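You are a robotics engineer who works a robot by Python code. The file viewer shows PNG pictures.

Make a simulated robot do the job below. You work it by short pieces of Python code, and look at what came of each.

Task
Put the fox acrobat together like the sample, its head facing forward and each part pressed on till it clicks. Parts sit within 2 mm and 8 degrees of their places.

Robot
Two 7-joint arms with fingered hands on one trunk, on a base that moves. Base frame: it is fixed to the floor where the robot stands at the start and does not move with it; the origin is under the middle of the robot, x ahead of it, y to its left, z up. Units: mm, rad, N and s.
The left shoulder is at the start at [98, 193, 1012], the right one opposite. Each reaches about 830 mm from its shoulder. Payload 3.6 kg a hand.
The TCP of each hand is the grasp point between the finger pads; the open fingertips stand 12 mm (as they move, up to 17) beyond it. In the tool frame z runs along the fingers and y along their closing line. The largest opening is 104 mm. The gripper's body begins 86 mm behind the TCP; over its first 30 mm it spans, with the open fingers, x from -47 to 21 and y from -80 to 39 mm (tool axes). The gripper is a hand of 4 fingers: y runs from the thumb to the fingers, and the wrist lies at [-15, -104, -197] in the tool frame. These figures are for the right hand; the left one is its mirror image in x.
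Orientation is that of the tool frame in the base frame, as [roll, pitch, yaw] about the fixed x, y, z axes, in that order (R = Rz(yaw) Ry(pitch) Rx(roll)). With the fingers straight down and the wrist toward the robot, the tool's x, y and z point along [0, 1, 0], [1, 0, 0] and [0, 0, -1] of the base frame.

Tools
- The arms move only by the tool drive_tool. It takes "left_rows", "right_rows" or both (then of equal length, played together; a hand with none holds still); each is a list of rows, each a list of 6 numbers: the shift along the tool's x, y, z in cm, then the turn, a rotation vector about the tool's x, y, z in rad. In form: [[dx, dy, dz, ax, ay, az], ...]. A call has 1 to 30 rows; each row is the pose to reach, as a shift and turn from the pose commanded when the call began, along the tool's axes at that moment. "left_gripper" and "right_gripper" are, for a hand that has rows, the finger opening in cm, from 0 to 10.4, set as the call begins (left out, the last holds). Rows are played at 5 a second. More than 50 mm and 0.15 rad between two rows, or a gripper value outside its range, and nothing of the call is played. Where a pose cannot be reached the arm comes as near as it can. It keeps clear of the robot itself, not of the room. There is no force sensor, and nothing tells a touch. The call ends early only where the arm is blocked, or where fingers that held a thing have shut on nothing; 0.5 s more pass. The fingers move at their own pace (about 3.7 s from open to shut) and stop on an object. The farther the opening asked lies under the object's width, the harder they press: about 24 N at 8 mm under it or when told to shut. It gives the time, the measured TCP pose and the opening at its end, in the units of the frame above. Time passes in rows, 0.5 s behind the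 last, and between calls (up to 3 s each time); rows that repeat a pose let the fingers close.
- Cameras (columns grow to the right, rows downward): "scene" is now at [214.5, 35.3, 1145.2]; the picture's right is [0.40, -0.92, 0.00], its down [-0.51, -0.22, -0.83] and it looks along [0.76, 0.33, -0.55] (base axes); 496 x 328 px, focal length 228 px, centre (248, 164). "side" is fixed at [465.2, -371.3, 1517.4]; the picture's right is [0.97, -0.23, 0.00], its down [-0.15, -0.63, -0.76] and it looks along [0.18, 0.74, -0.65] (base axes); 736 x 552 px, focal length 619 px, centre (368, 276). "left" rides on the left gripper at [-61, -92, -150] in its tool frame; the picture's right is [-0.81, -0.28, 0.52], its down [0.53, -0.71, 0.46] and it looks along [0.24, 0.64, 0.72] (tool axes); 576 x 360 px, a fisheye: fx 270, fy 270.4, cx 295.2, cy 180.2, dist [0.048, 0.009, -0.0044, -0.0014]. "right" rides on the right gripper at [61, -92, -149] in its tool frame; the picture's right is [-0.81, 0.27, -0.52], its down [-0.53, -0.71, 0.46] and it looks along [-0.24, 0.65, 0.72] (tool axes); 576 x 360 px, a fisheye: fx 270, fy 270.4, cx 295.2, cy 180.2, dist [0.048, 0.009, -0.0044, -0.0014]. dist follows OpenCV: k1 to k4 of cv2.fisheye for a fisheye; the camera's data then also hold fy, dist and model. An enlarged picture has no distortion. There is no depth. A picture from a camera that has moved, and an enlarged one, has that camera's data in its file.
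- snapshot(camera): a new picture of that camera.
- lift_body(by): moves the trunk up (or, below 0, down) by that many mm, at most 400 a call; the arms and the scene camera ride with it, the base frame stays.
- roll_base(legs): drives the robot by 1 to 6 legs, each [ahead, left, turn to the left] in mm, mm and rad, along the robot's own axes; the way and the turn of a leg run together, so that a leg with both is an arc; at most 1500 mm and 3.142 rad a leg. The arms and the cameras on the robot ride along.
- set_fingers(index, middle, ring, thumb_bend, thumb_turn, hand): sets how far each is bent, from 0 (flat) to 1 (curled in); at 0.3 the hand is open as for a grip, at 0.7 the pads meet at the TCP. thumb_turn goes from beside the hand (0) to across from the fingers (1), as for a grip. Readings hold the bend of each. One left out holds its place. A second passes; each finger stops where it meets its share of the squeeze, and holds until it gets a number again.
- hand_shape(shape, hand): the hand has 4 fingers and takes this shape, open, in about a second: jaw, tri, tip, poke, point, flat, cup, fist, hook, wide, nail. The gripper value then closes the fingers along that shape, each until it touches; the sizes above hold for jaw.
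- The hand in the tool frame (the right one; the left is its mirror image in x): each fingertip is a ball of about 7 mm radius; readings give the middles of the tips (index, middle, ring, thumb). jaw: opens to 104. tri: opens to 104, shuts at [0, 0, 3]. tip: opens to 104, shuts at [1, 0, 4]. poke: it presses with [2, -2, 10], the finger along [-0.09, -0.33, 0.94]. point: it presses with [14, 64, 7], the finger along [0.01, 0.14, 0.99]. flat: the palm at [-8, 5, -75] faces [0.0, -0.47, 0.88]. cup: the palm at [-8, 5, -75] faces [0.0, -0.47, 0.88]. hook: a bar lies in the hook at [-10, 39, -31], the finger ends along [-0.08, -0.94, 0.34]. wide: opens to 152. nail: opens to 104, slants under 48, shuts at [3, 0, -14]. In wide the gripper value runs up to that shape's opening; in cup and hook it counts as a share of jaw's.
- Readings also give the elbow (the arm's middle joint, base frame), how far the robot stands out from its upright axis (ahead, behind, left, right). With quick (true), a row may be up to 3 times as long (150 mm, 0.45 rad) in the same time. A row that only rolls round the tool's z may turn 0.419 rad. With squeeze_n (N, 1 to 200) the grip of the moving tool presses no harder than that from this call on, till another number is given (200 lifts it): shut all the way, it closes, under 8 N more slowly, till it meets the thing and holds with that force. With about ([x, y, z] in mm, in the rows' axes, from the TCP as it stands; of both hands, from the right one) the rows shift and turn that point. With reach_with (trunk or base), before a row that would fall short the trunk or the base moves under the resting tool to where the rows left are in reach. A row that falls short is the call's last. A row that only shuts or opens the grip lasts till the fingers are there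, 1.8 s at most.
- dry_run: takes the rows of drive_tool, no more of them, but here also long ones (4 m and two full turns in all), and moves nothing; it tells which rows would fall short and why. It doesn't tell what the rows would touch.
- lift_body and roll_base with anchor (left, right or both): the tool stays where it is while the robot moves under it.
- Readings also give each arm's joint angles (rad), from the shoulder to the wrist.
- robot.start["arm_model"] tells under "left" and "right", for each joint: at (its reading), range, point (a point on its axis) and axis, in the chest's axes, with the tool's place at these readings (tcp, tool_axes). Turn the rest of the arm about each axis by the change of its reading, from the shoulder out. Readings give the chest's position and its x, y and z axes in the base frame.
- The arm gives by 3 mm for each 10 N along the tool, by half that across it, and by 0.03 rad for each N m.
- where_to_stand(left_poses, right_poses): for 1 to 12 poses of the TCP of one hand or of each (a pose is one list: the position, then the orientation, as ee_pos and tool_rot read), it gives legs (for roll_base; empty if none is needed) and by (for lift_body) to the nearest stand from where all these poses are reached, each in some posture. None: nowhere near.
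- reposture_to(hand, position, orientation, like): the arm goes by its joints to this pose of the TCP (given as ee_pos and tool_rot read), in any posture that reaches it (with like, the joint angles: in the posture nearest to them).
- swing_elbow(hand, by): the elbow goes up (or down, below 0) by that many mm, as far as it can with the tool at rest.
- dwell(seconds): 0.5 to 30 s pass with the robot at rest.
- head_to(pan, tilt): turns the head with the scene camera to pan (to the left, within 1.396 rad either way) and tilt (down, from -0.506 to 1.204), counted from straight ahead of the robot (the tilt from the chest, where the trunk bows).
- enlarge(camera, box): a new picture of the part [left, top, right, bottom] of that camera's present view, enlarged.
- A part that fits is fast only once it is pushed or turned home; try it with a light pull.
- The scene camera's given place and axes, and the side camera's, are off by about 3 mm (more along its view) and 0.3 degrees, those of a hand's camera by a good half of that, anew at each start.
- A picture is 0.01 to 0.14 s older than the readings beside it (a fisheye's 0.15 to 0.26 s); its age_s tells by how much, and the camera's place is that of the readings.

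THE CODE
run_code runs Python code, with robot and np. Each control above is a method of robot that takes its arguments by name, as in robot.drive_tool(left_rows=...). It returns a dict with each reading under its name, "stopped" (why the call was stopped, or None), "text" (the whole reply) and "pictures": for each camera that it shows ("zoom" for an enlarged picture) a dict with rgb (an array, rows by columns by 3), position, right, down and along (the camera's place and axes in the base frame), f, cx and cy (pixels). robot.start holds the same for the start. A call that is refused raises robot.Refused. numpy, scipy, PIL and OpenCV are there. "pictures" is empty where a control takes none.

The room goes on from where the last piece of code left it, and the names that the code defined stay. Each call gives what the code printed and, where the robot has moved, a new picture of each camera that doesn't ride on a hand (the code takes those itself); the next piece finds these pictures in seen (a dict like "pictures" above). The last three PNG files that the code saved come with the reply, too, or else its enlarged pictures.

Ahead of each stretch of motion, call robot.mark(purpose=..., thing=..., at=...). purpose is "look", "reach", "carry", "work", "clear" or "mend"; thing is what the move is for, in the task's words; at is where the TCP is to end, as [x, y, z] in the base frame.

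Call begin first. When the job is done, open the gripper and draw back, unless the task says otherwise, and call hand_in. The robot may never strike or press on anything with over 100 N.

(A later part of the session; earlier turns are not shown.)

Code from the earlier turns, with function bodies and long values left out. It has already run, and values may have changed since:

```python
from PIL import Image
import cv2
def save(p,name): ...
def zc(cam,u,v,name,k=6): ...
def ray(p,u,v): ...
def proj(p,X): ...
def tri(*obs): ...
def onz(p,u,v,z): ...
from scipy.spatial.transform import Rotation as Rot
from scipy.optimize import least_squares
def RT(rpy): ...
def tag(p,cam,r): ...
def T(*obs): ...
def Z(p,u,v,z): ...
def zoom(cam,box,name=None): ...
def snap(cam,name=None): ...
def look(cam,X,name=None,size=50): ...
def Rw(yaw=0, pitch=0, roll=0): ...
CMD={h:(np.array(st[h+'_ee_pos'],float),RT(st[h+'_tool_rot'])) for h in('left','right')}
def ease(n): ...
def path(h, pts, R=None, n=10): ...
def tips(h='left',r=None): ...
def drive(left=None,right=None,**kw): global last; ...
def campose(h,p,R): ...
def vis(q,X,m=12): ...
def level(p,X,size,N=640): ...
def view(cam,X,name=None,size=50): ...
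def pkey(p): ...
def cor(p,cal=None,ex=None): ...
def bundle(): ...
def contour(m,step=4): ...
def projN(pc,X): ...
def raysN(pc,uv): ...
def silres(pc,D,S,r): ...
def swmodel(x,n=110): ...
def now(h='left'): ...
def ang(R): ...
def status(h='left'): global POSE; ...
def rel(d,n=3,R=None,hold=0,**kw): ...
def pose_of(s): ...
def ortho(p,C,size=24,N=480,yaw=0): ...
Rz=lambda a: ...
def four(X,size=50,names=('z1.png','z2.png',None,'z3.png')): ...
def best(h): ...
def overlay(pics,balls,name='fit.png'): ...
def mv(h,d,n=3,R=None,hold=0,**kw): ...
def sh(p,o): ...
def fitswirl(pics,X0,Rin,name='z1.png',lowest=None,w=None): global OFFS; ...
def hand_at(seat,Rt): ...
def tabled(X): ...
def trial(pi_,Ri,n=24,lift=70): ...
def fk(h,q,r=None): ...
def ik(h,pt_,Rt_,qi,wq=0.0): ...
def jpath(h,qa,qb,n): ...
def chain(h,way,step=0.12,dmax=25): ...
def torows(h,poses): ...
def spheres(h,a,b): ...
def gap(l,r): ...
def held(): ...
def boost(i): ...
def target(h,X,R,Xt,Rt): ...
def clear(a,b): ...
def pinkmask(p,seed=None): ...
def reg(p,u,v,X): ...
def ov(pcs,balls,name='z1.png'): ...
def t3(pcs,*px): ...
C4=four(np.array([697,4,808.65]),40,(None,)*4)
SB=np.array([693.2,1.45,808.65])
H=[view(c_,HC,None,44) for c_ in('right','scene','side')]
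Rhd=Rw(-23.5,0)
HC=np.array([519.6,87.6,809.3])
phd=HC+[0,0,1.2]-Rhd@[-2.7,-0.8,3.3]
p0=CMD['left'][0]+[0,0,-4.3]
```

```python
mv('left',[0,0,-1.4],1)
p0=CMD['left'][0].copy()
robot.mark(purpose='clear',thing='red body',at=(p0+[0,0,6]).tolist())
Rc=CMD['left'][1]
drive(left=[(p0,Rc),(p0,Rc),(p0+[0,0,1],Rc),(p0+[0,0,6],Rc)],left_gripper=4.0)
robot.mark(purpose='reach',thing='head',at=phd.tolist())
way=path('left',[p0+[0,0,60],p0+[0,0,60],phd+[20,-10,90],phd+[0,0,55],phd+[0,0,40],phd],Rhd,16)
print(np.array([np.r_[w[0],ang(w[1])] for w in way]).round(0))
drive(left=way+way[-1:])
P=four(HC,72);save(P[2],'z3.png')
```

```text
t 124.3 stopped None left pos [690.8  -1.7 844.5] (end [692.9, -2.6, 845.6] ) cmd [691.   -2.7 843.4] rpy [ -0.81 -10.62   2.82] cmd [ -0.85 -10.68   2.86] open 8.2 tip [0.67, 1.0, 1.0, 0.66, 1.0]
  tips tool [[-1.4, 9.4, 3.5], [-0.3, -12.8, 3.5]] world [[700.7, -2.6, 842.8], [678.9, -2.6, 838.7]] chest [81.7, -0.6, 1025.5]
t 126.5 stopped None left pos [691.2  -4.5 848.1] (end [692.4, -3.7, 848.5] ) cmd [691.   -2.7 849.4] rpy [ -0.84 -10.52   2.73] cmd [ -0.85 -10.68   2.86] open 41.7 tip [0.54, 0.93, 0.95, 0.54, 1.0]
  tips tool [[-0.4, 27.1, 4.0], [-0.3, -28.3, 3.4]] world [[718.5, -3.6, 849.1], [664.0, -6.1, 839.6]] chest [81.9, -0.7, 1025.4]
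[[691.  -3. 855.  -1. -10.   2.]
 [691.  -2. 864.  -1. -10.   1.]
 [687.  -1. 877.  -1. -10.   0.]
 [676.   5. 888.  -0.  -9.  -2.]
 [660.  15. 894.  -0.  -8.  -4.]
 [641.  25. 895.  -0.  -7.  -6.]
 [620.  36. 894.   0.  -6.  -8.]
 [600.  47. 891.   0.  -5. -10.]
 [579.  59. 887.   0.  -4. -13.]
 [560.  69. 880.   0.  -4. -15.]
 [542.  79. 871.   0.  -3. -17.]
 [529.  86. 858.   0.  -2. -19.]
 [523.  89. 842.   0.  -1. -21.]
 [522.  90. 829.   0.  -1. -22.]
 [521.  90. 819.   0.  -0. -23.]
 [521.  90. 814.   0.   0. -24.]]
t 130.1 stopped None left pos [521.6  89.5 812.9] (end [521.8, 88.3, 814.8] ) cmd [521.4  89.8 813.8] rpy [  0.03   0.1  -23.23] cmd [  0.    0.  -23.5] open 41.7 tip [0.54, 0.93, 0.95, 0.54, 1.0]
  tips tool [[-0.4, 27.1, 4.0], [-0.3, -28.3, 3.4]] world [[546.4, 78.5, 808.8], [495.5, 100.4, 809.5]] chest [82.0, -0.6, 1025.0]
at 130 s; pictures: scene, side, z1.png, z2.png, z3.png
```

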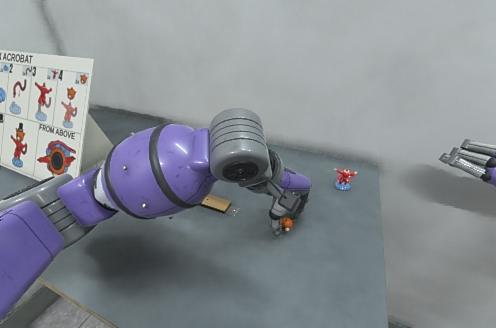

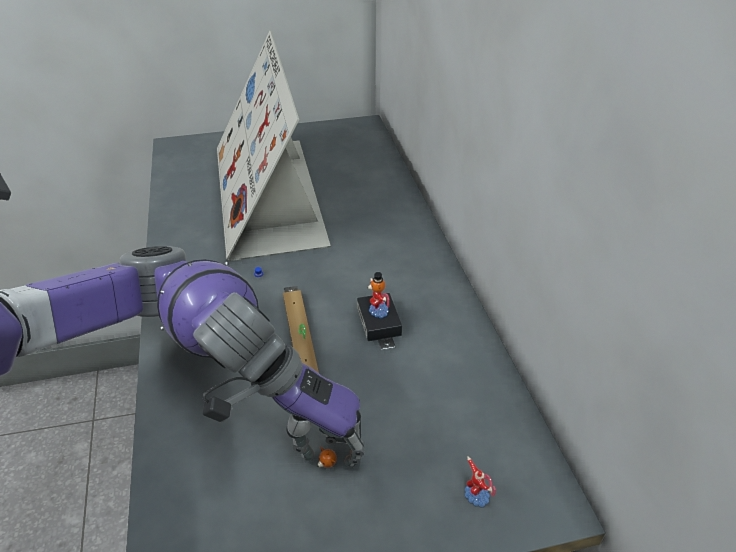

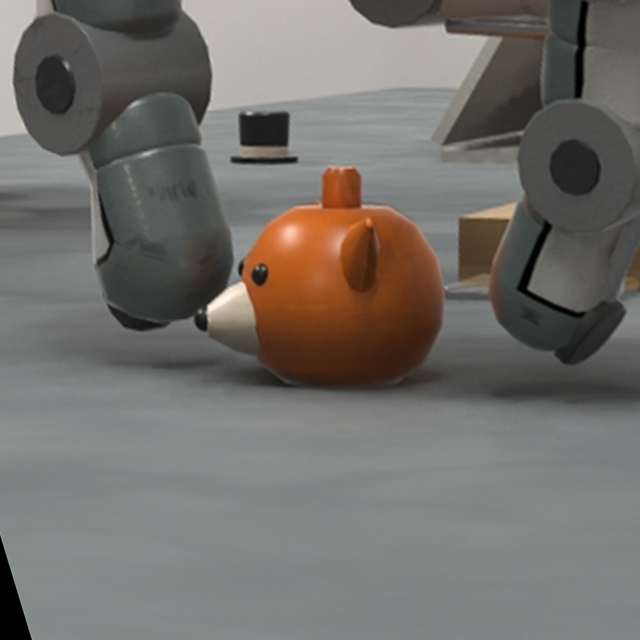

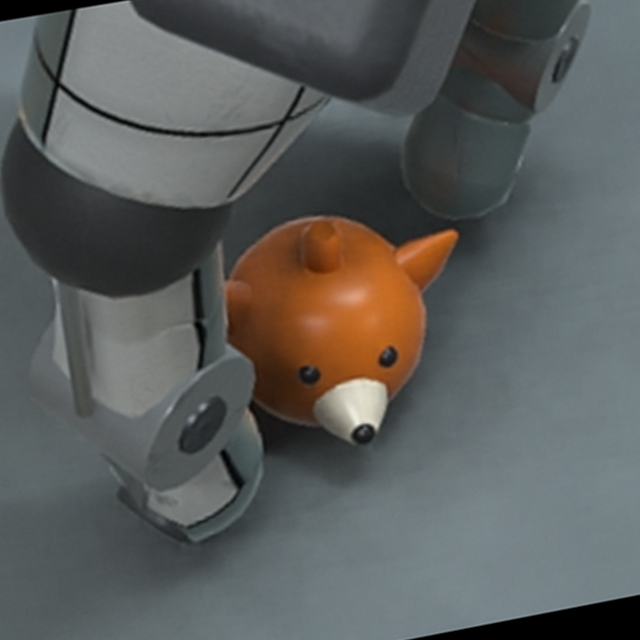

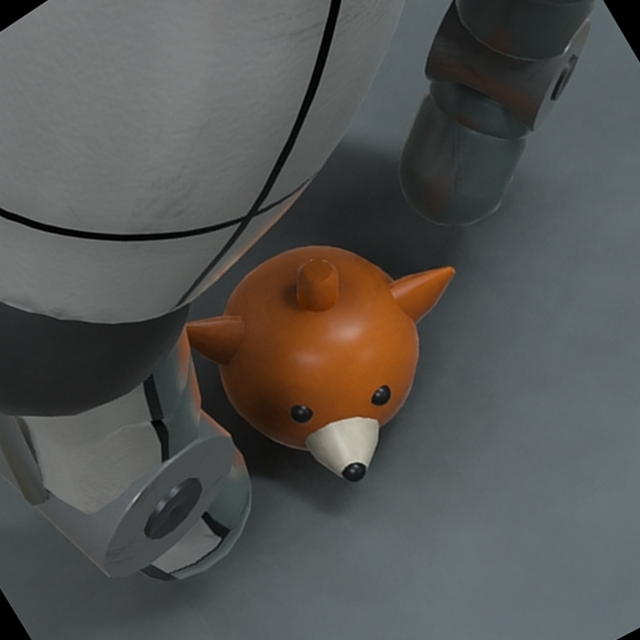

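```python
PHD=P
RB=[reg(p,u,v,HC) for p,(u,v) in zip(P,[(342,300),(325,320),(319,349)])]
a=t3(RB,(554,291),(461,161),(456,170));b=t3(RB,(167,257),(192,463),(182,497))
print(a,b,((a[0]-HC)@Rhd).round(1),((b[0]-HC)@Rhd).round(1))
print('nose',t3(RB,(203,319),(363,434),(353,472)),'eyeR',t3(RB,(260,274),(388,356),(381,395)),'eyeL',t3(RB,None,(309,374),(301,413)),'earR',t3(RB,(369,220),(457,232),(454,269)),'peg',t3(RB,(341,169),(322,231),(316,272)))
G=[view(c_,np.array([691.5,-4,830.]),None,64) for c_ in('right','scene','side')]
Image.fromarray(np.hstack([g['rgb'] for g in G])).save('z1.png')
SM=[view(c_,np.array([647,325.3,880.]),None,56) for c_ in('right','side')]
Image.fromarray(np.hstack([g['rgb'] for g in SM])).save('z2.png')
save(P[3],'z3.png')
```

```text
(array([546. ,  76. , 811.6]), [0.5, 0.9, 0.5]) (array([495.5,  97.8, 812.4]), [0.4, 1.3, 1.0]) [-0.1 28.8 -2.3] [ -0.3 -26.2  -3.1]
nose (array([505.4,  81.1, 807.4]), [0.1, 0.2, 0.3]) eyeR (array([512.5,  79.4, 812.7]), [0.1, 0.1, 0.2]) eyeL (array([510.1,  87.8, 810.7]), [0.0, 0.0]) earR (array([526.2,  73.8, 819.2]), [0.1, 0.1, 0.1]) peg (array([519.3,  87.9, 824. ]), [0.0, 0.0, 0.0])
at 130 s; pictures: z1.png, z2.png, z3.png
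```

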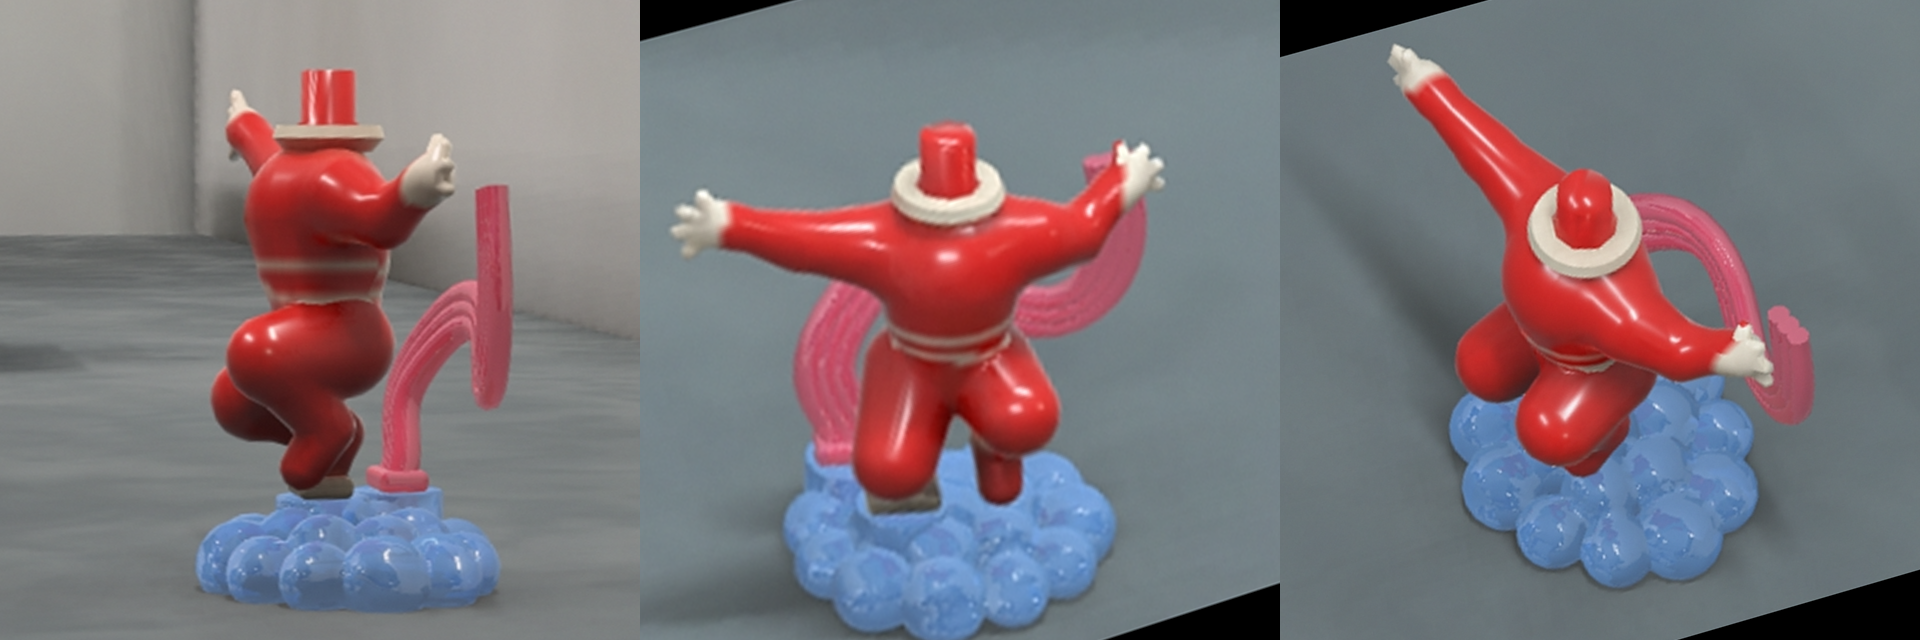

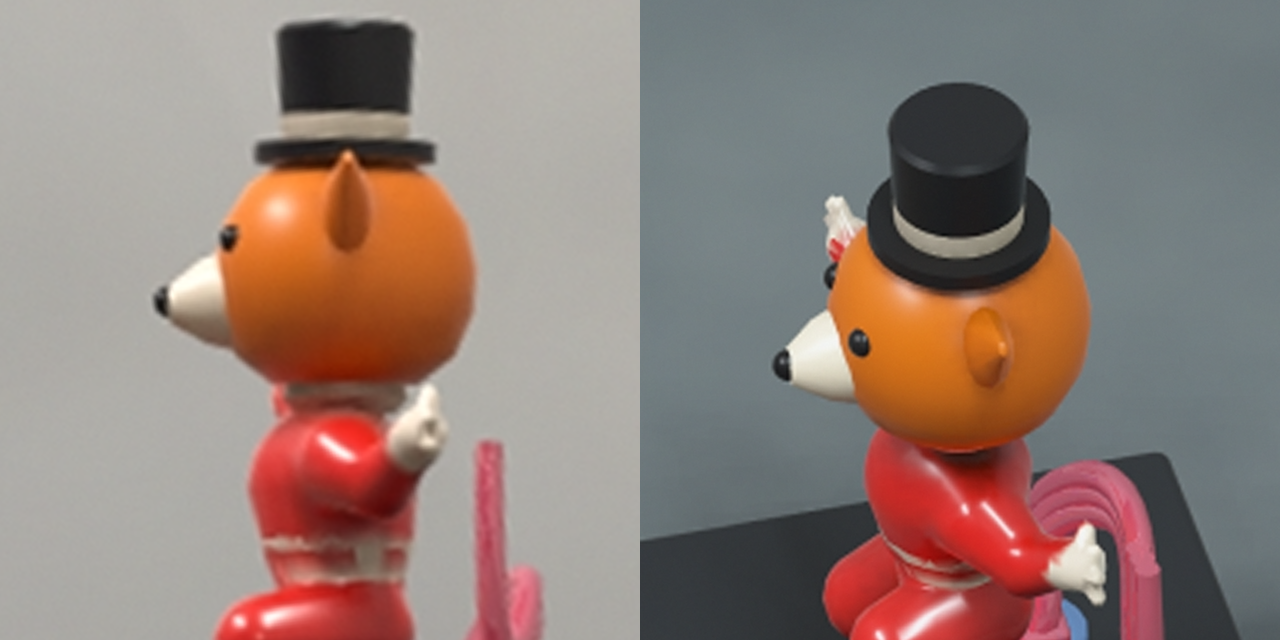

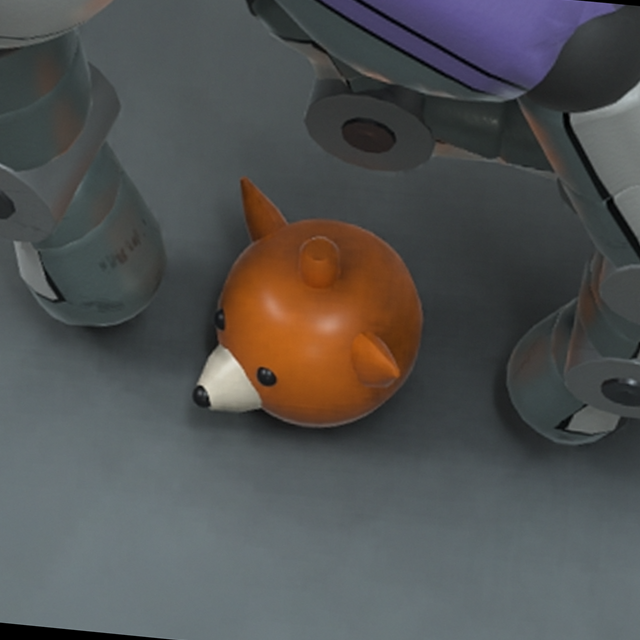

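```python
d=Rhd@[0.1,-0.6,1.7]
robot.mark(purpose='reach',thing='head',at=(CMD['left'][0]+d).tolist())
mv('left',d,2,hold=4,left_gripper=1.2,squeeze_n=6)
P=four(HC,56);save(P[2],'z3.png')
NK=T((G[1],308,191),(G[2],304,229));print(NK, T((G[1],308,137),(G[2],304,192)),T((G[1],482,143),(G[2],463,325)),T((G[1],62,192),(G[2],116,46)))
```

```text
t 131.9 stopped None left pos [521.1  90.4 813. ] (end [520.8, 91.9, 813.8] ) cmd [520.9  90.1 812.1] rpy [ -0.04  -0.06 -23.29] cmd [  0.    0.  -23.5] open 22.5 tip [0.63, 1.0, 1.0, 0.62, 1.0]
  tips tool [[-0.2, 16.9, 2.8], [0.2, -16.9, 2.2]] world [[536.5, 83.6, 810.2], [505.6, 97.3, 810.7]] chest [82.1, -0.6, 1025.0]
(array([690.5,  -2.7, 845.9]), [0.0, 0.0]) (array([690.6,  -2.7, 852.2]), [0.2, 0.2]) (array([697.6, -20.7, 846.2]), [0.1, 0.1]) (array([684. ,  21.9, 851.6]), [0.4, 0.4])
at 132 s; pictures: scene, side, z1.png, z2.png, z3.png
```

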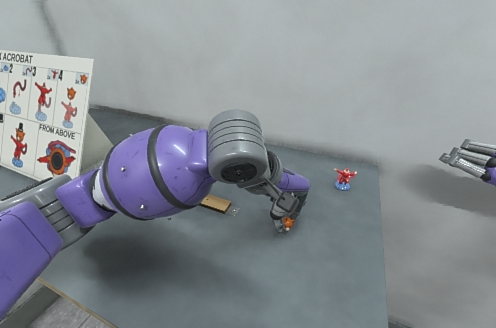

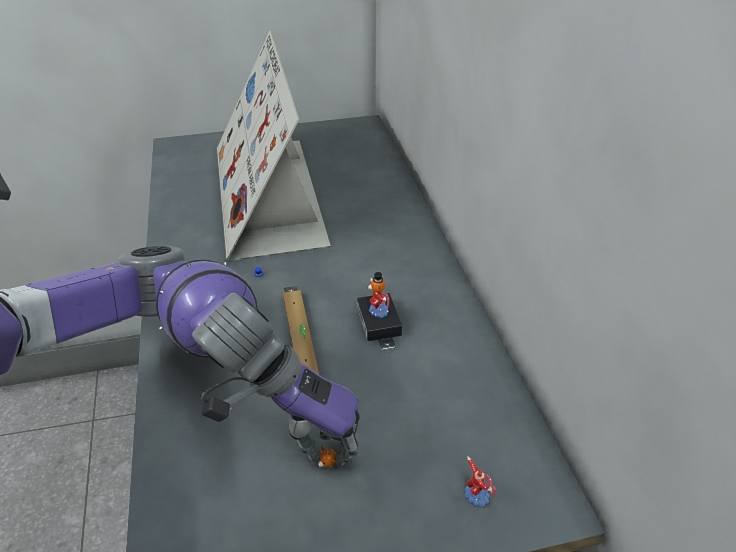

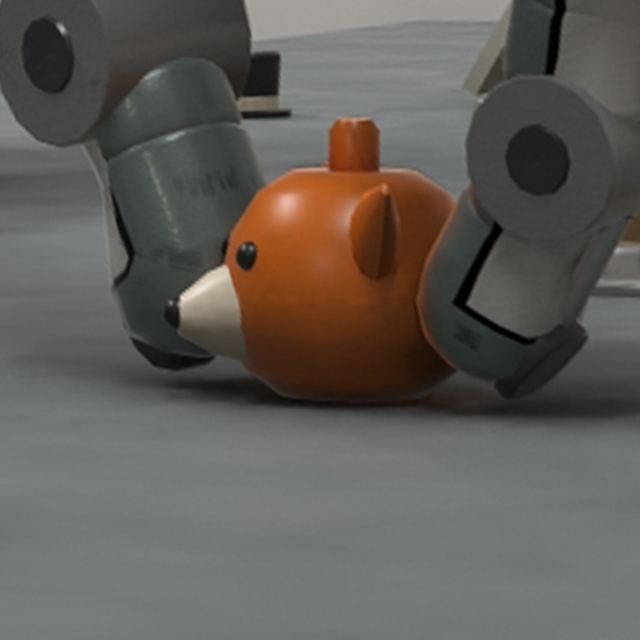

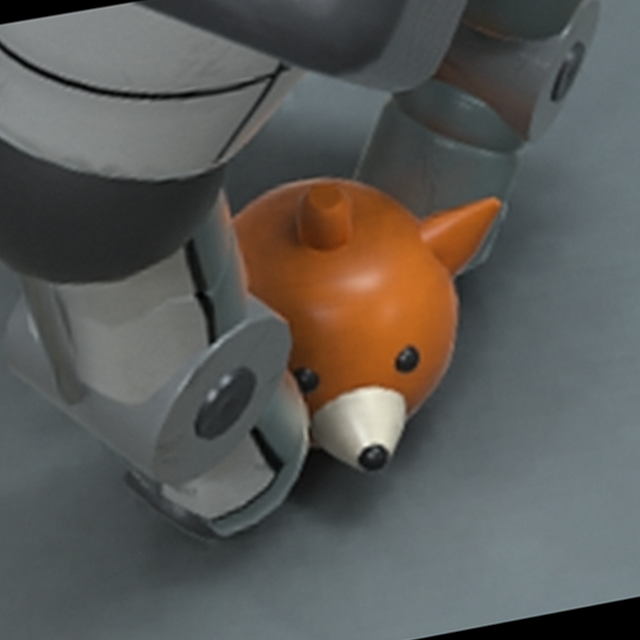

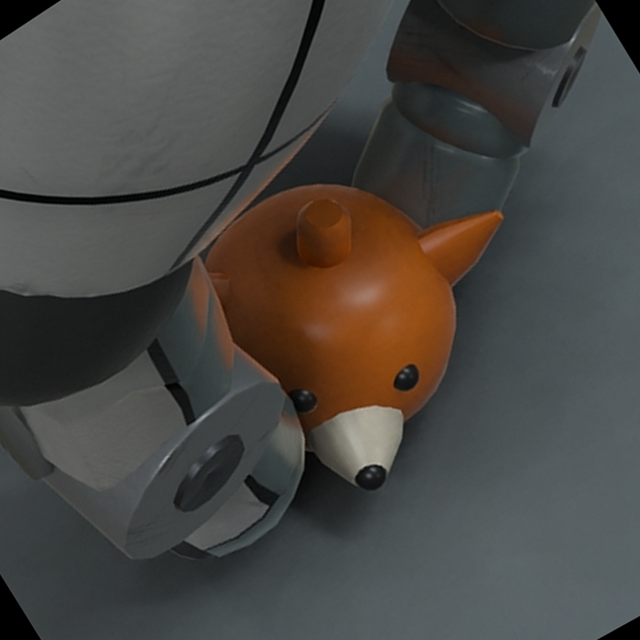

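```python
NT=np.array([690.55,-2.7,852.3])
pt,Rt_=target('left',np.array([520.0,87.1,809.3]),Rz(26),NT+[0,0,8.9+6],Rz(2))
print(pt,ang(Rt_))
robot.mark(purpose='carry',thing='head',at=(pt-[0,0,11.5]).tolist())
p0=CMD['left'][0].copy()
way=path('left',[p0+[0,0,60],pt+[-60,30,30],pt+[0,0,25],pt],Rt_,16)
print(np.array([w[0] for w in way]).round(0)[-7:])
drive(left=way+way[-1:])
P=four(NT+[0,0,10],48,(None,)*4)
def pair(a,b,name): Image.fromarray(np.hstack([a['rgb'],b['rgb']])).save(name)
pair(P[0],P[1],'z1.png');pair(P[2],P[3],'z2.png')
```

```text
[692.58744472  -0.3363355  870.        ] [  0.    0.  -47.5]
[[632.  31. 887.]
 [649.  22. 888.]
 [664.  14. 888.]
 [677.   7. 885.]
 [687.   3. 881.]
 [692.   0. 874.]
 [693.  -0. 870.]]
t 135.4 stopped None left pos [693.7  -2.5 869.2] (end [693.9, -0.6, 869.1] ) cmd [692.6  -0.3 870. ] rpy [ -0.15   0.15 -47.47] cmd [  0.    0.  -47.5] open 22.5 tip [0.63, 1.0, 1.0, 0.62, 1.0]
  tips tool [[-0.2, 16.9, 2.8], [0.2, -16.9, 2.2]] world [[705.0, -15.1, 866.4], [682.4, 10.1, 867.1]] chest [82.1, -0.7, 1025.1]
at 135 s; pictures: scene, side, z1.png, z2.png
```

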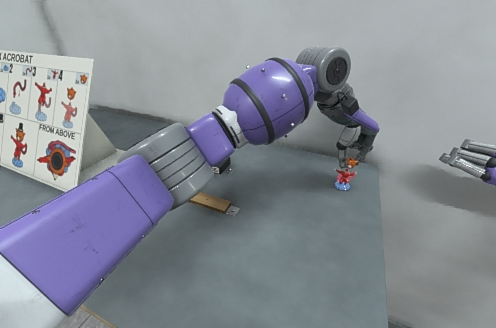

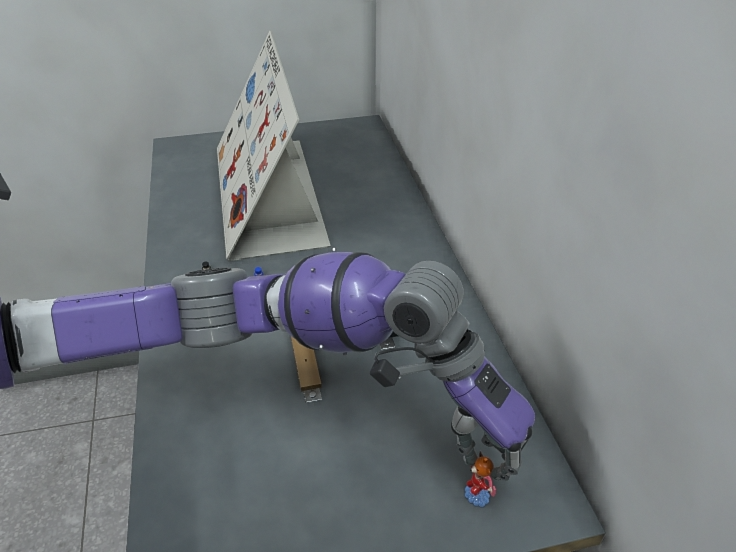

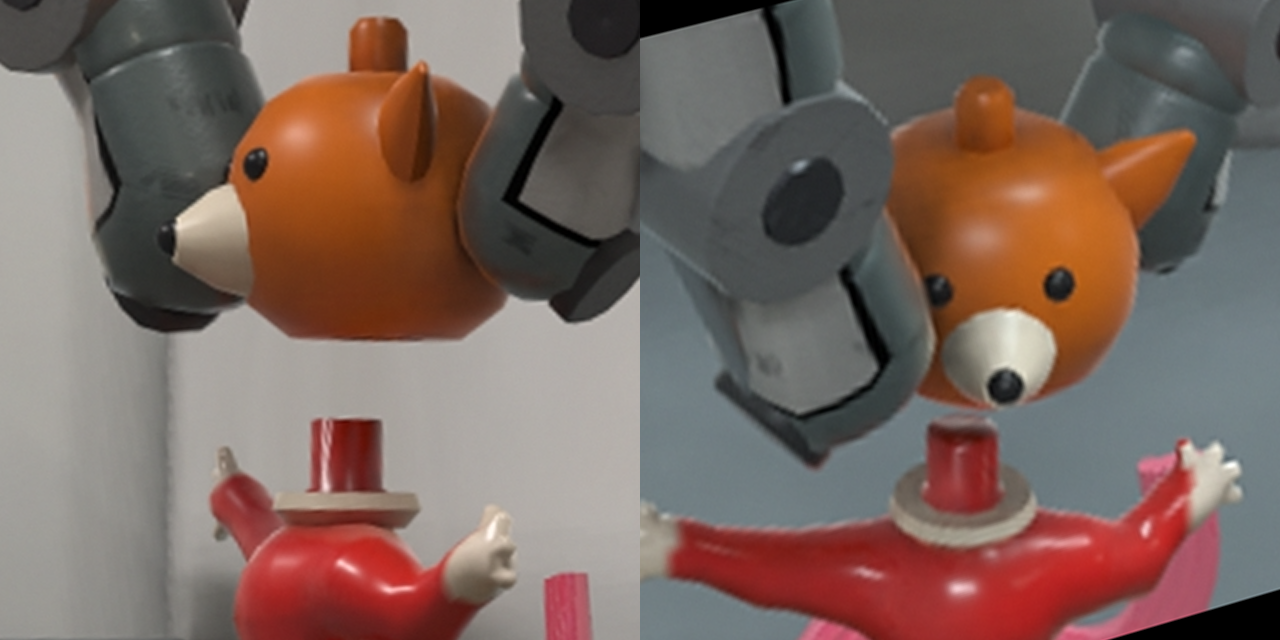

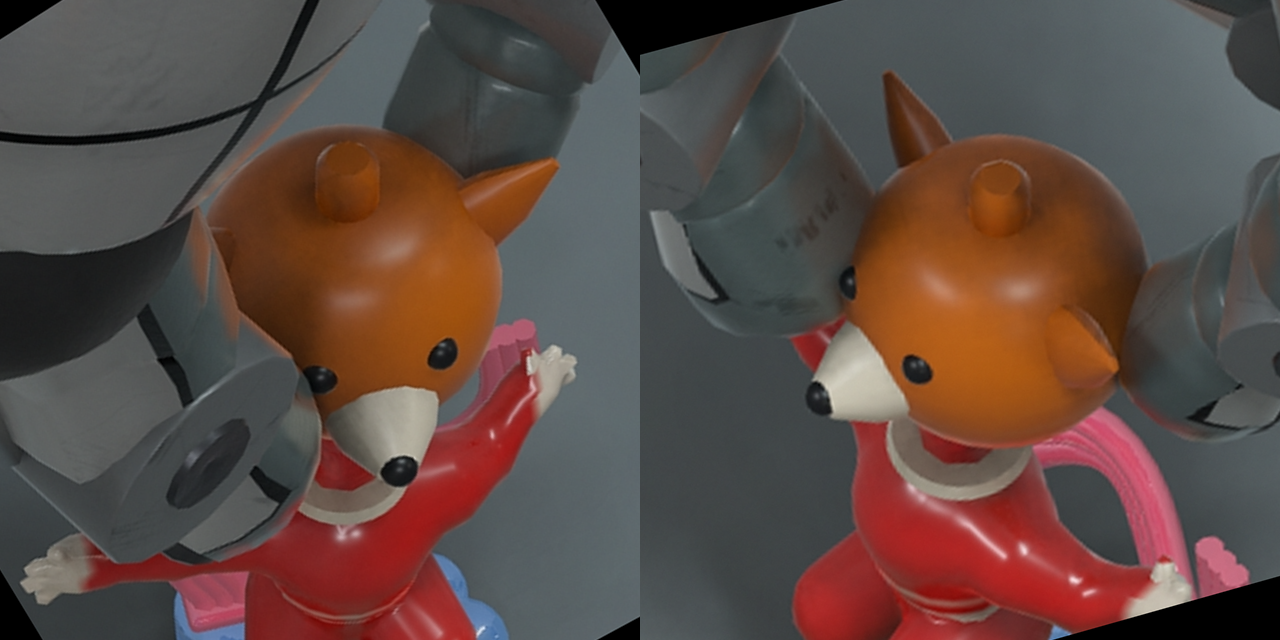

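```python
def tri2(obs):
    A=np.zeros((3,3));b=np.zeros(3)
    for p,u,v in obs:
        o,d=ray(p,u,v);M=np.eye(3)-np.outer(d,d);A+=M;b+=M@o
    return np.linalg.solve(A,b)
PT=np.array([519.6,87.6,823.9])
RHd=[reg(h_,*uv,PT) for h_,uv in zip(H,[(355,90),(321,181),(319,210)])]
lm={'nose':[(125,335),(389,518),(127,453)],'earR':[(396,173),(543,188),(448,418)],'earL':[(313,142),(98,291),(193,95)],'eyeR':[(221,263),(430,391),(233,421)],'eyeL':[None,(301,421),(156,327)]}
for k_,px in lm.items():
    r=t3(RHd,*px);print(k_,((tri2([(p,*x) for p,x in zip(RHd,px) if x])-PT)@Rz(26.3)).round(2),r[1])
```

```text
nose [-15.94  -0.   -16.78] [0.1, 0.2, 0.1]
earR [ -0.32 -15.9   -4.89] [0.2, 0.3, 0.3]
earL [-0.22 15.67 -4.95] [0.5, 0.5, 0.2]
eyeR [-10.18  -4.66 -11.56] [0.2, 0.2, 0.1]
eyeL [-10.37   4.58 -11.63] [0.0, 0.0]
at 135 s; pictures: none, as the robot has not moved
```

```python
HM={'peg':(0,0,0),'nose':(-15.94,0,-16.78),'earR':(-.25,-15.8,-4.9),'earL':(-.25,15.8,-4.9),'eyeR':(-10.25,-4.62,-11.6),'eyeL':(-10.25,4.62,-11.6),'bot':(0,0,-23.9)}
HM={k_:np.array(v)+[0,0,23.9] for k_,v in HM.items()}
def fitlm(M,obs,X0,yaw=0):
    def f(x):
        R=Rot.from_euler('xyz',x[3:],degrees=True).as_matrix()
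        return np.concatenate([(np.array(proj(pc,R@M[k_]+x[:3]))-uv)*np.linalg.norm(X0-pc['position'])/pc['f'] for pc,dd in obs for k_,uv in dd.items()])
    s=least_squares(f,np.r_[X0,0,0,yaw],loss='soft_l1',f_scale=.15)
    print('pose',s.x.round(2),'rms',np.sqrt(np.mean(s.fun**2)).round(2),'max',abs(s.fun).max().round(2))
    return s.x[:3],Rot.from_euler('xyz',s.x[3:],degrees=True).as_matrix()
CN=np.array([690.55,-2.7,845.9])
RP=[reg(p,*uv,CN) for p,uv in zip(P,[(346.5,507),(323,504),(337,466),(319,434)])]
Xh,Rh=fitlm(HM,[(RP[0],dict(peg=(379,17),nose=(167,240),earR=(421,61),eyeR=(256,163),bot=(377,338))),(RP[1],dict(peg=(345,88),nose=(365,387),earR=(554,133),eyeR=(419,284),eyeL=(298,290))),(RP[3],dict(peg=(360,180),nose=(179,398),earR=(477,370),earL=(249,71),eyeR=(276,369)))],NT+[2,-2,6])
print(Xh-NT)
print('thumb tip',t3(RP,(493,506),(542,441),(527,352),(525,560)))
# heading of the figure from the swirl's tail, against the sample
print('tail',T((G[1],461,159),(G[2],509,324)))
SS2=[view(c_,np.array([650,325.3,850.]),None,64) for c_ in('right','scene','side')]
Image.fromarray(np.hstack([g['rgb'] for g in SS2])).save('z1.png')
Image.fromarray(np.hstack([ortho(G[2],np.array([695,-4,804.5]),48,640),ortho(C4[3],np.array([697,-4,804.5]),48,640),ortho(SS2[2],np.array([651.4,324,827.5]),48,640)])).save('z2.png')
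```

```text
pose [692.49  -5.08 857.63  -0.76   0.81  -0.49] rms 0.45 max 1.01
[ 1.94128692 -2.38363843  5.33191488]
thumb tip (array([697.8, -20.5, 846. ]), [0.0, 0.2, 0.2, 0.1])
tail (array([703.8, -19.6, 840.3]), [0.2, 0.2])
at 135 s; pictures: z1.png, z2.png
```

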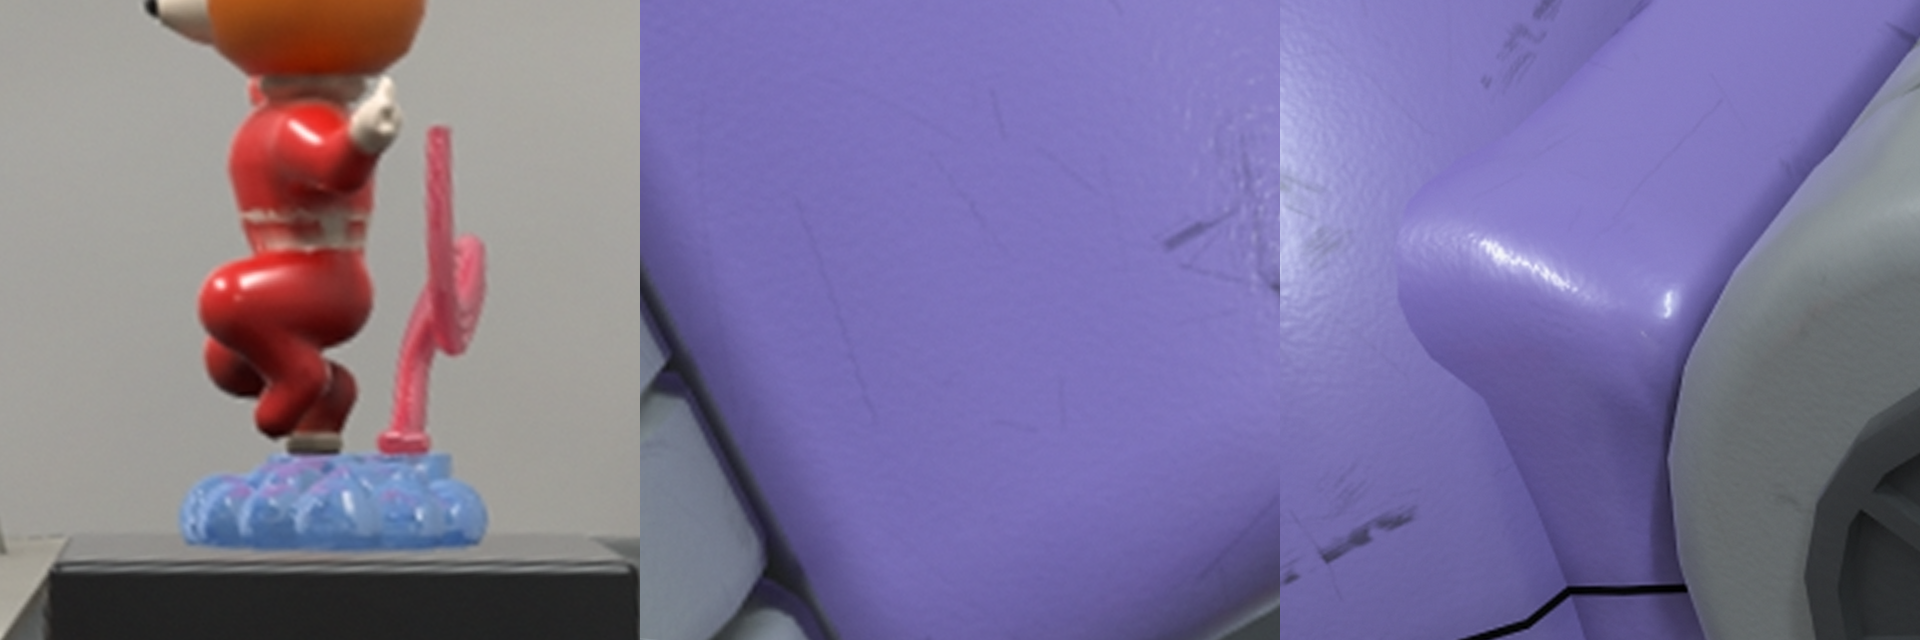

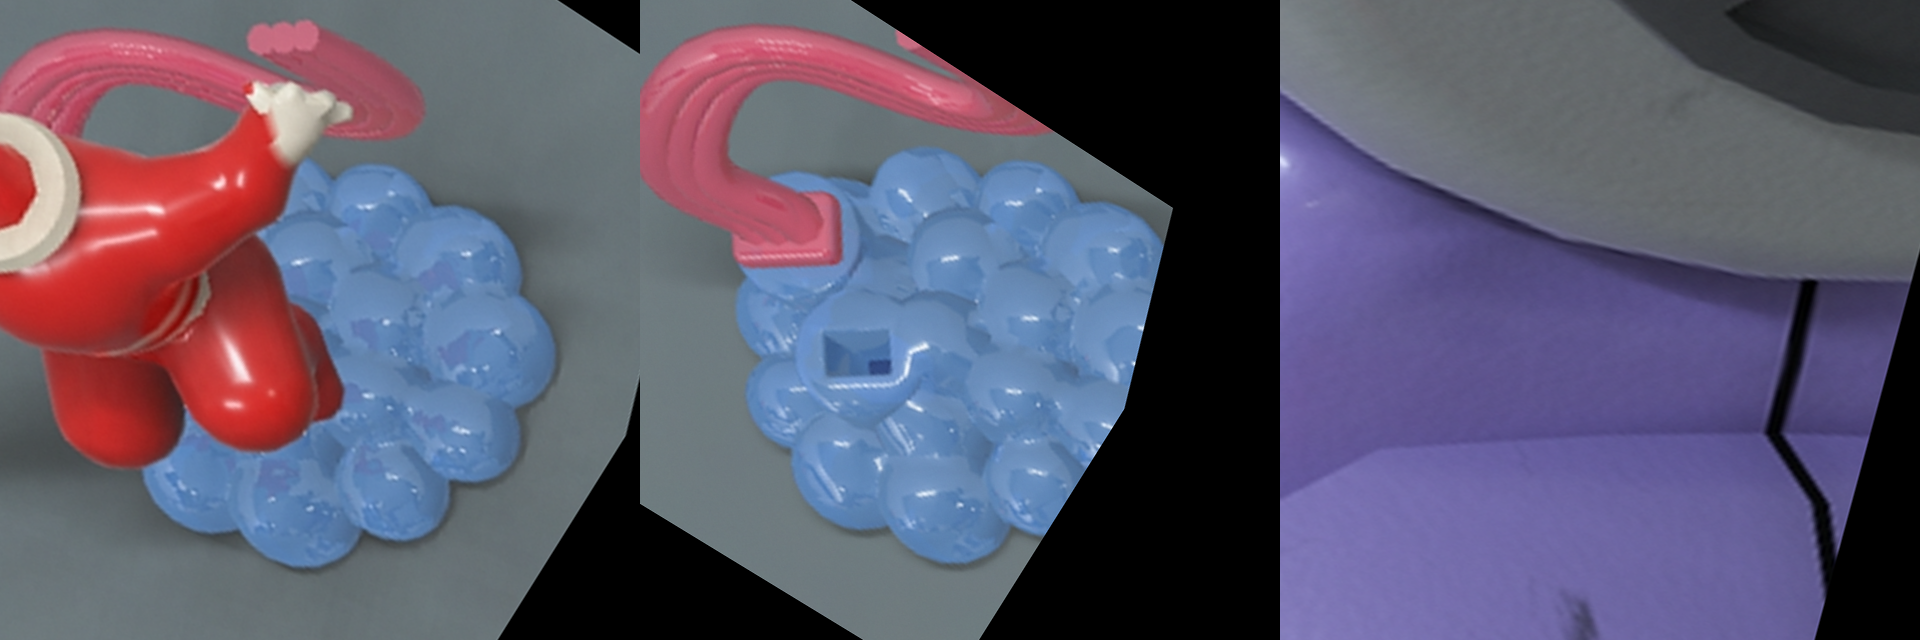

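```python
obs=[(RP[0],dict(peg=(379,17),nose=(167,240),earR=(421,61),eyeR=(256,163),bot=(377,338))),(RP[1],dict(peg=(345,88),nose=(365,387),earR=(554,133),eyeR=(419,284),eyeL=(298,290))),(RP[3],dict(peg=(360,180),nose=(179,398),earR=(477,370),earL=(249,71),eyeR=(276,369))),(RP[2],dict(peg=(347,161),nose=(399,470),earR=(557,162),eyeR=(443,354),eyeL=(320,380)))]
for pc,dd in obs:
    print(pc['cam'],{k_:((uv-np.array(proj(pc,Rh@HM[k_]+Xh)))/13.3).round(2).tolist() for k_,uv in dd.items()})
for sel in((0,1),(0,2),(0,3),(1,2),(2,3)): fitlm(HM,[obs[i] for i in sel],Xh)
HT=np.array([646.9,325.3,902.1])
RS=[reg(SM[0],345,22,HT),reg(SM[1],319,128,HT)]
for nm,pr_,ps_ in (('nose',(162,301),(143,364)),('thumb',(430,385),(447,524)),('ear',(347,152),(362,349))):
    r=t3(RS,pr_,ps_);print(nm,r[0]-HT,r[1])
```

```text
right {'peg': [-0.26, -1.02], 'nose': [-0.06, -0.64], 'earR': [0.12, -0.83], 'eyeR': [0.11, -0.94], 'bot': [-0.1, -0.86]}
scene {'peg': [-0.13, 0.75], 'nose': [-0.18, 0.36], 'earR': [-0.44, 0.45], 'eyeR': [-0.28, 0.36], 'eyeL': [0.04, 0.32]}
side {'peg': [0.04, 0.2], 'nose': [0.3, -0.04], 'earR': [0.6, 0.12], 'earL': [0.26, 0.17], 'eyeR': [0.25, -0.11]}
left {'peg': [-1.09, -0.43], 'nose': [-1.08, -1.11], 'earR': [-1.55, -0.74], 'eyeR': [-1.15, -0.98], 'eyeL': [-0.85, -0.91]}
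pose [692.59  -4.15 858.42   0.92  -1.01   1.73] rms 0.45 max 1.13
pose [692.42  -5.58 858.51  -0.18   0.48  -0.03] rms 0.13 max 0.26
pose [692.78  -3.58 858.77   0.1    0.14   1.06] rms 0.24 max 0.62
pose [692.76  -4.73 856.82  -0.3    1.53   0.07] rms 0.14 max 0.37
pose [693.47  -4.27 856.92  -0.59   0.9    0.35] rms 0.46 max 0.81
nose [-15.8   0.9 -24.5] [0.1, 0.1]
thumb [  6.9 -17.4 -32.5] [0.0, 0.0]
ear [ -0.2 -15.1 -12.5] [0.0, 0.0]
at 135 s; pictures: none, as the robot has not moved
```

```python
last=robot.dwell(seconds=0.5)
P=four(NT+[0,0,10],48,(None,)*4)
pair(P[0],P[1],'z1.png');pair(P[2],P[3],'z2.png')
```

```text
at 136 s; pictures: scene, side, z1.png, z2.png
```

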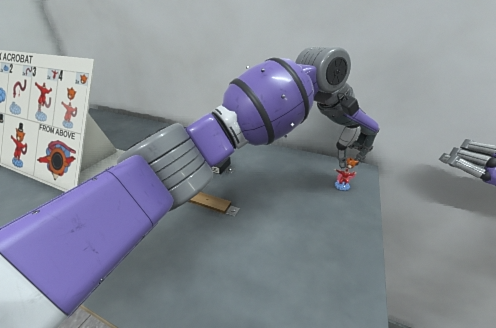

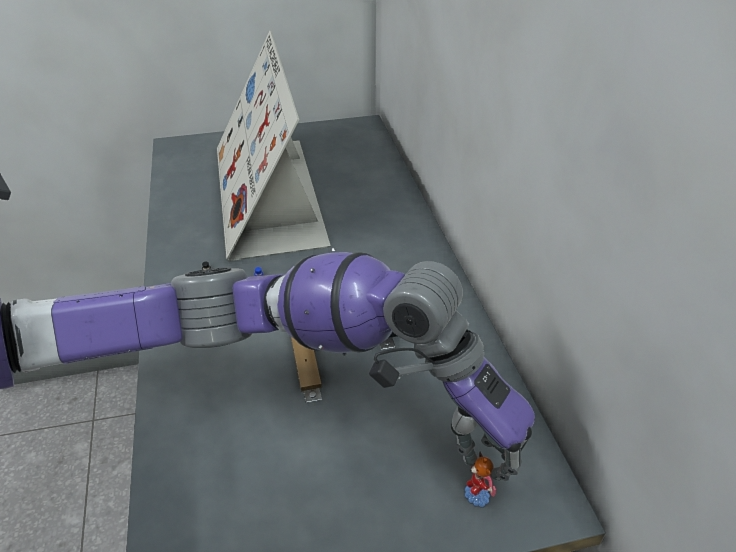

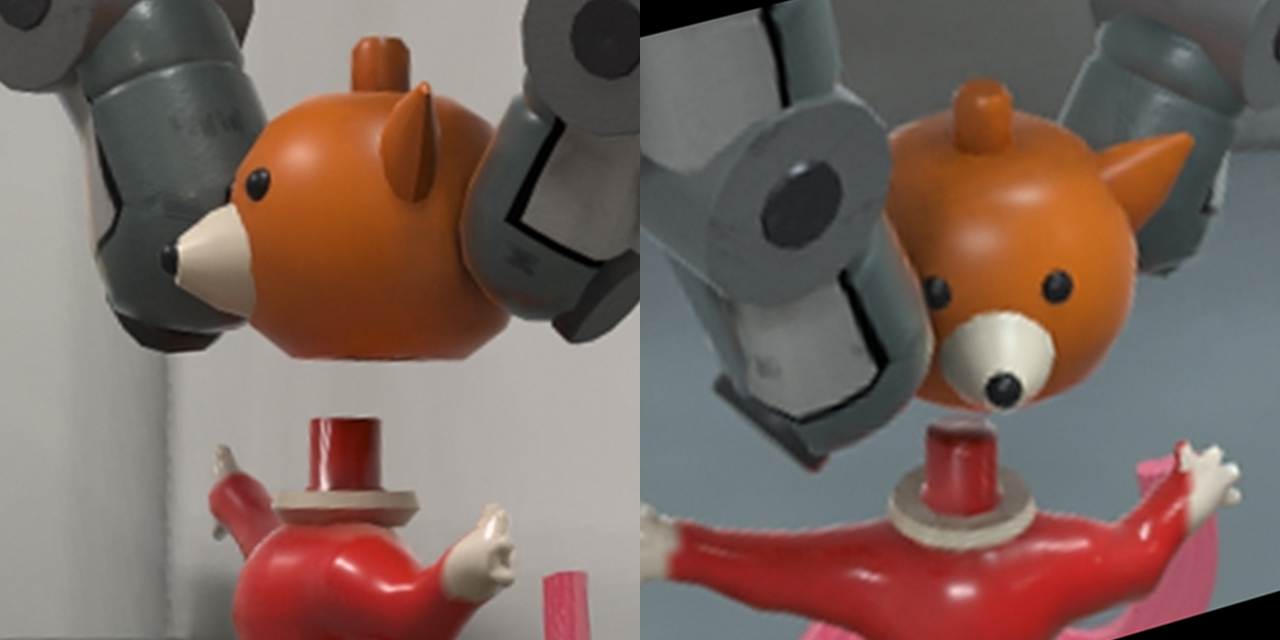

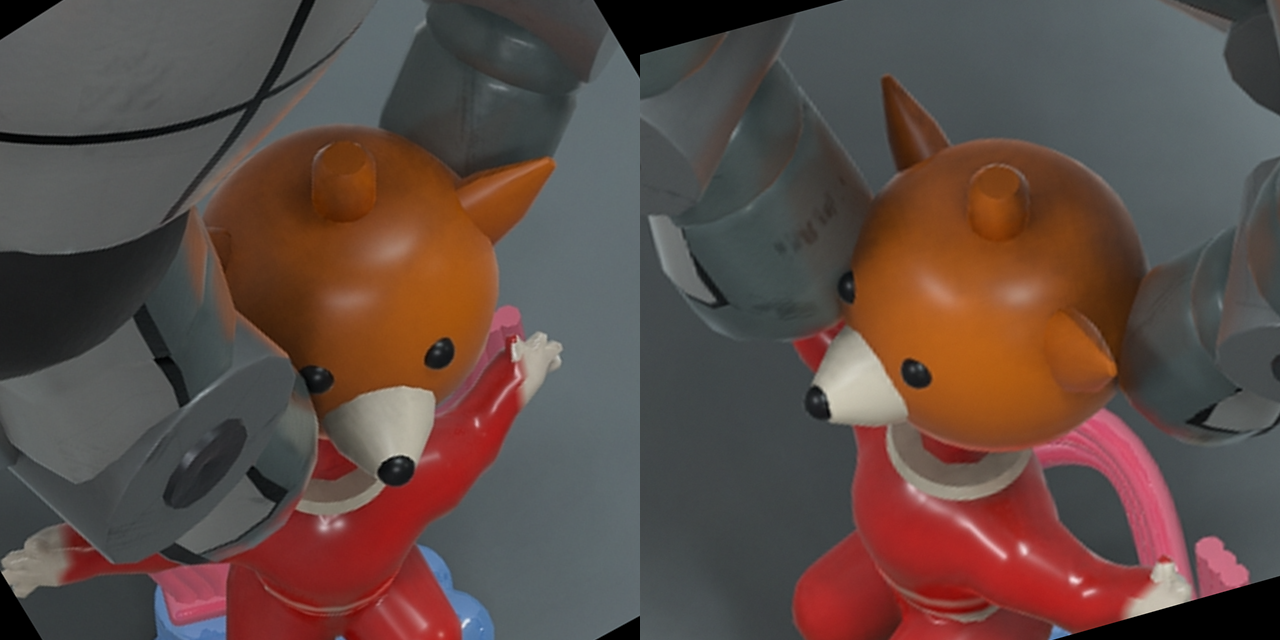

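```python
RP=[reg(p,*uv,CN) for p,uv in zip(P,[(345,506),(322,508.5),(319.5,459),(319,438)])]
obs=[(RP[0],dict(peg=(381,38),nose=(169,260),earR=(424,82),eyeR=(258,184),bot=(379.5,358.5))),(RP[1],dict(peg=(343,91),nose=(363,390),earR=(552,136),eyeR=(417,287),eyeL=(296,293))),(RP[3],dict(peg=(358,184),nose=(178,402),earR=(475,374),earL=(247,75),eyeR=(276,373))),(RP[2],dict(peg=(344,161),nose=(396,470),earR=(554,161),eyeR=(439,353),eyeL=(317,380)))]
for sel in((0,1),(0,2),(0,3),(1,2),(2,3)): fitlm(HM,[obs[i] for i in sel],Xh)
Xh,Rh=fitlm(HM,obs,Xh);print(Xh-NT)
print('thumb tip',t3(RP,(492,505),(541,443),(513,338),(525,560)))
for pc,dd in obs:
    print(pc['cam'],{k_:((uv-np.array(proj(pc,Rh@HM[k_]+Xh)))/13.3).round(2).tolist() for k_,uv in dd.items()})
PREF=P;OREF=obs
```

```text
pose [692.82  -4.52 857.06  -0.15   0.52   0.69] rms 0.14 max 0.26
pose [692.86  -4.69 856.98  -0.26   0.52   0.12] rms 0.13 max 0.24
pose [692.84  -4.92 857.05  -0.07   0.42   0.98] rms 0.23 max 0.53
pose [692.73  -4.68 857.    -0.25   1.35   0.15] rms 0.15 max 0.4
pose [692.72  -4.95 857.69   0.08   0.61   0.3 ] rms 0.19 max 0.42
pose [692.78  -4.81 857.07  -0.27   0.91   0.3 ] rms 0.23 max 0.51
[ 2.23322546 -2.10982637  4.76666357]
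thumb tip (array([697.9, -20.5, 846.2]), [0.2, 0.3, 0.4, 0.1])
right {'peg': [-0.31, 0.05], 'nose': [-0.1, 0.39], 'earR': [-0.07, 0.07], 'eyeR': [-0.0, 0.1], 'bot': [-0.03, 0.17]}
scene {'peg': [-0.1, 0.29], 'nose': [-0.23, -0.07], 'earR': [-0.33, -0.02], 'eyeR': [-0.29, -0.09], 'eyeL': [0.01, -0.13]}
side {'peg': [-0.36, 0.07], 'nose': [-0.05, -0.21], 'earR': [0.05, 0.04], 'earL': [0.08, 0.04], 'eyeR': [-0.07, -0.25]}
left {'peg': [0.38, 0.09], 'nose': [0.26, -0.5], 'earR': [0.05, -0.23], 'eyeR': [0.19, -0.45], 'eyeL': [0.5, -0.36]}
at 136 s; pictures: none, as the robot has not moved
```

```python
def track(ref,new,uv,w=22,s=90):
    g=lambda p:cv2.copyMakeBorder(np.asarray(p['rgb']).astype(np.uint8),150,150,150,150,cv2.BORDER_REPLICATE)
    A,B=g(ref),g(new);u,v=int(round(uv[0]))+150,int(round(uv[1]))+150
    r=cv2.matchTemplate(B[v-w-s:v+w+s+1,u-w-s:u+w+s+1],A[v-w:v+w+1,u-w:u+w+1],cv2.TM_CCOEFF_NORMED)
    j,i=np.unravel_index(np.argmax(r[1:-1,1:-1]),r[1:-1,1:-1].shape);j+=1;i+=1
    du=.5*(r[j,i-1]-r[j,i+1])/(r[j,i-1]-2*r[j,i]+r[j,i+1]);dv=.5*(r[j-1,i]-r[j+1,i])/(r[j-1,i]-2*r[j,i]+r[j+1,i])
    return (uv[0]+i-s+du,uv[1]+j-s+dv),round(float(r[j,i]),2)
RREF=RP
BP=[NT+[-5,-2,-6.6],np.array([684.5,18.5,847.5]),np.array([686,-3,831.5]),np.array([682.5,-10,825])]
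def headpose(P,X0,keys=('peg','nose','earR','eyeR')):
    ob=[]
    for i,j in((0,0),(1,1),(3,2),(2,3)):
        uv,sc=track(PREF[i],P[i],proj(RREF[i],BP[i]),26,70);pc=reg(P[i],*uv,BP[i])
        dd={};ss=[]
        for k_ in keys:
            dd[k_],s_=track(PREF[i],P[i],OREF[j][1][k_],22,125);ss.append(s_)
        print(pc['cam'],np.round(proj(RREF[i],BP[i]),0),np.round(uv,1),sc,ss);ob.append((pc,dd))
    fitlm(HM,ob[:2],X0);return fitlm(HM,ob[:3],X0)
pt,Rt_=target('left',NT+[2.3,-1.95,4.7],Rot.from_euler('xyz',[-.2,.6,.4],degrees=True).as_matrix(),NT+[0,0,1.4],Rz(1.2))
mv('left',pt-CMD['left'][0],3,R=Rt_)
last=robot.dwell(seconds=0.5)
P=four(NT+[0,0,10],48,(None,)*4)
pair(P[0],P[1],'z1.png');pair(P[2],P[3],'z2.png')
Xh,Rh=headpose(P,NT+[0,0,1.4]);print(Xh-NT)
```

```text
t 136.9 stopped None left pos [689.1   2.4 867.1] (end [689.5, 0.5, 866.6] ) cmd [690.1   1.6 866.7] rpy [  0.45  -0.09 -46.87] cmd [  0.58  -0.25 -46.7 ] open 22.5 tip [0.63, 1.0, 1.0, 0.62, 1.0]
  tips tool [[-0.2, 16.9, 2.8], [0.2, -16.9, 2.2]] world [[700.5, -10.0, 864.4], [677.7, 14.9, 864.9]] chest [82.0, -0.6, 1025.1]
right [284. 509.] [284.4 509.1] 0.98 [1.0, 1.0, 0.99, 0.99]
scene [ 47. 546.] [ 47.7 547.2] 0.98 [0.96, 0.94, 0.99, 0.98]
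side [281. 698.] [280.9 671.9] 0.98 [0.97, 1.0, 0.9, 0.99]
left [335. 592.] [312.8 612.8] 0.91 [0.96, 0.94, 0.99, 1.0]
pose [689.67  -1.88 853.57  -0.15  -0.24   1.24] rms 0.13 max 0.3
pose [689.54  -2.2  853.46  -0.31  -0.21   1.55] rms 0.74 max 2.02
[-1.00763098  0.49945001  1.1570264 ]
at 137 s; pictures: scene, side, z1.png, z2.png
```

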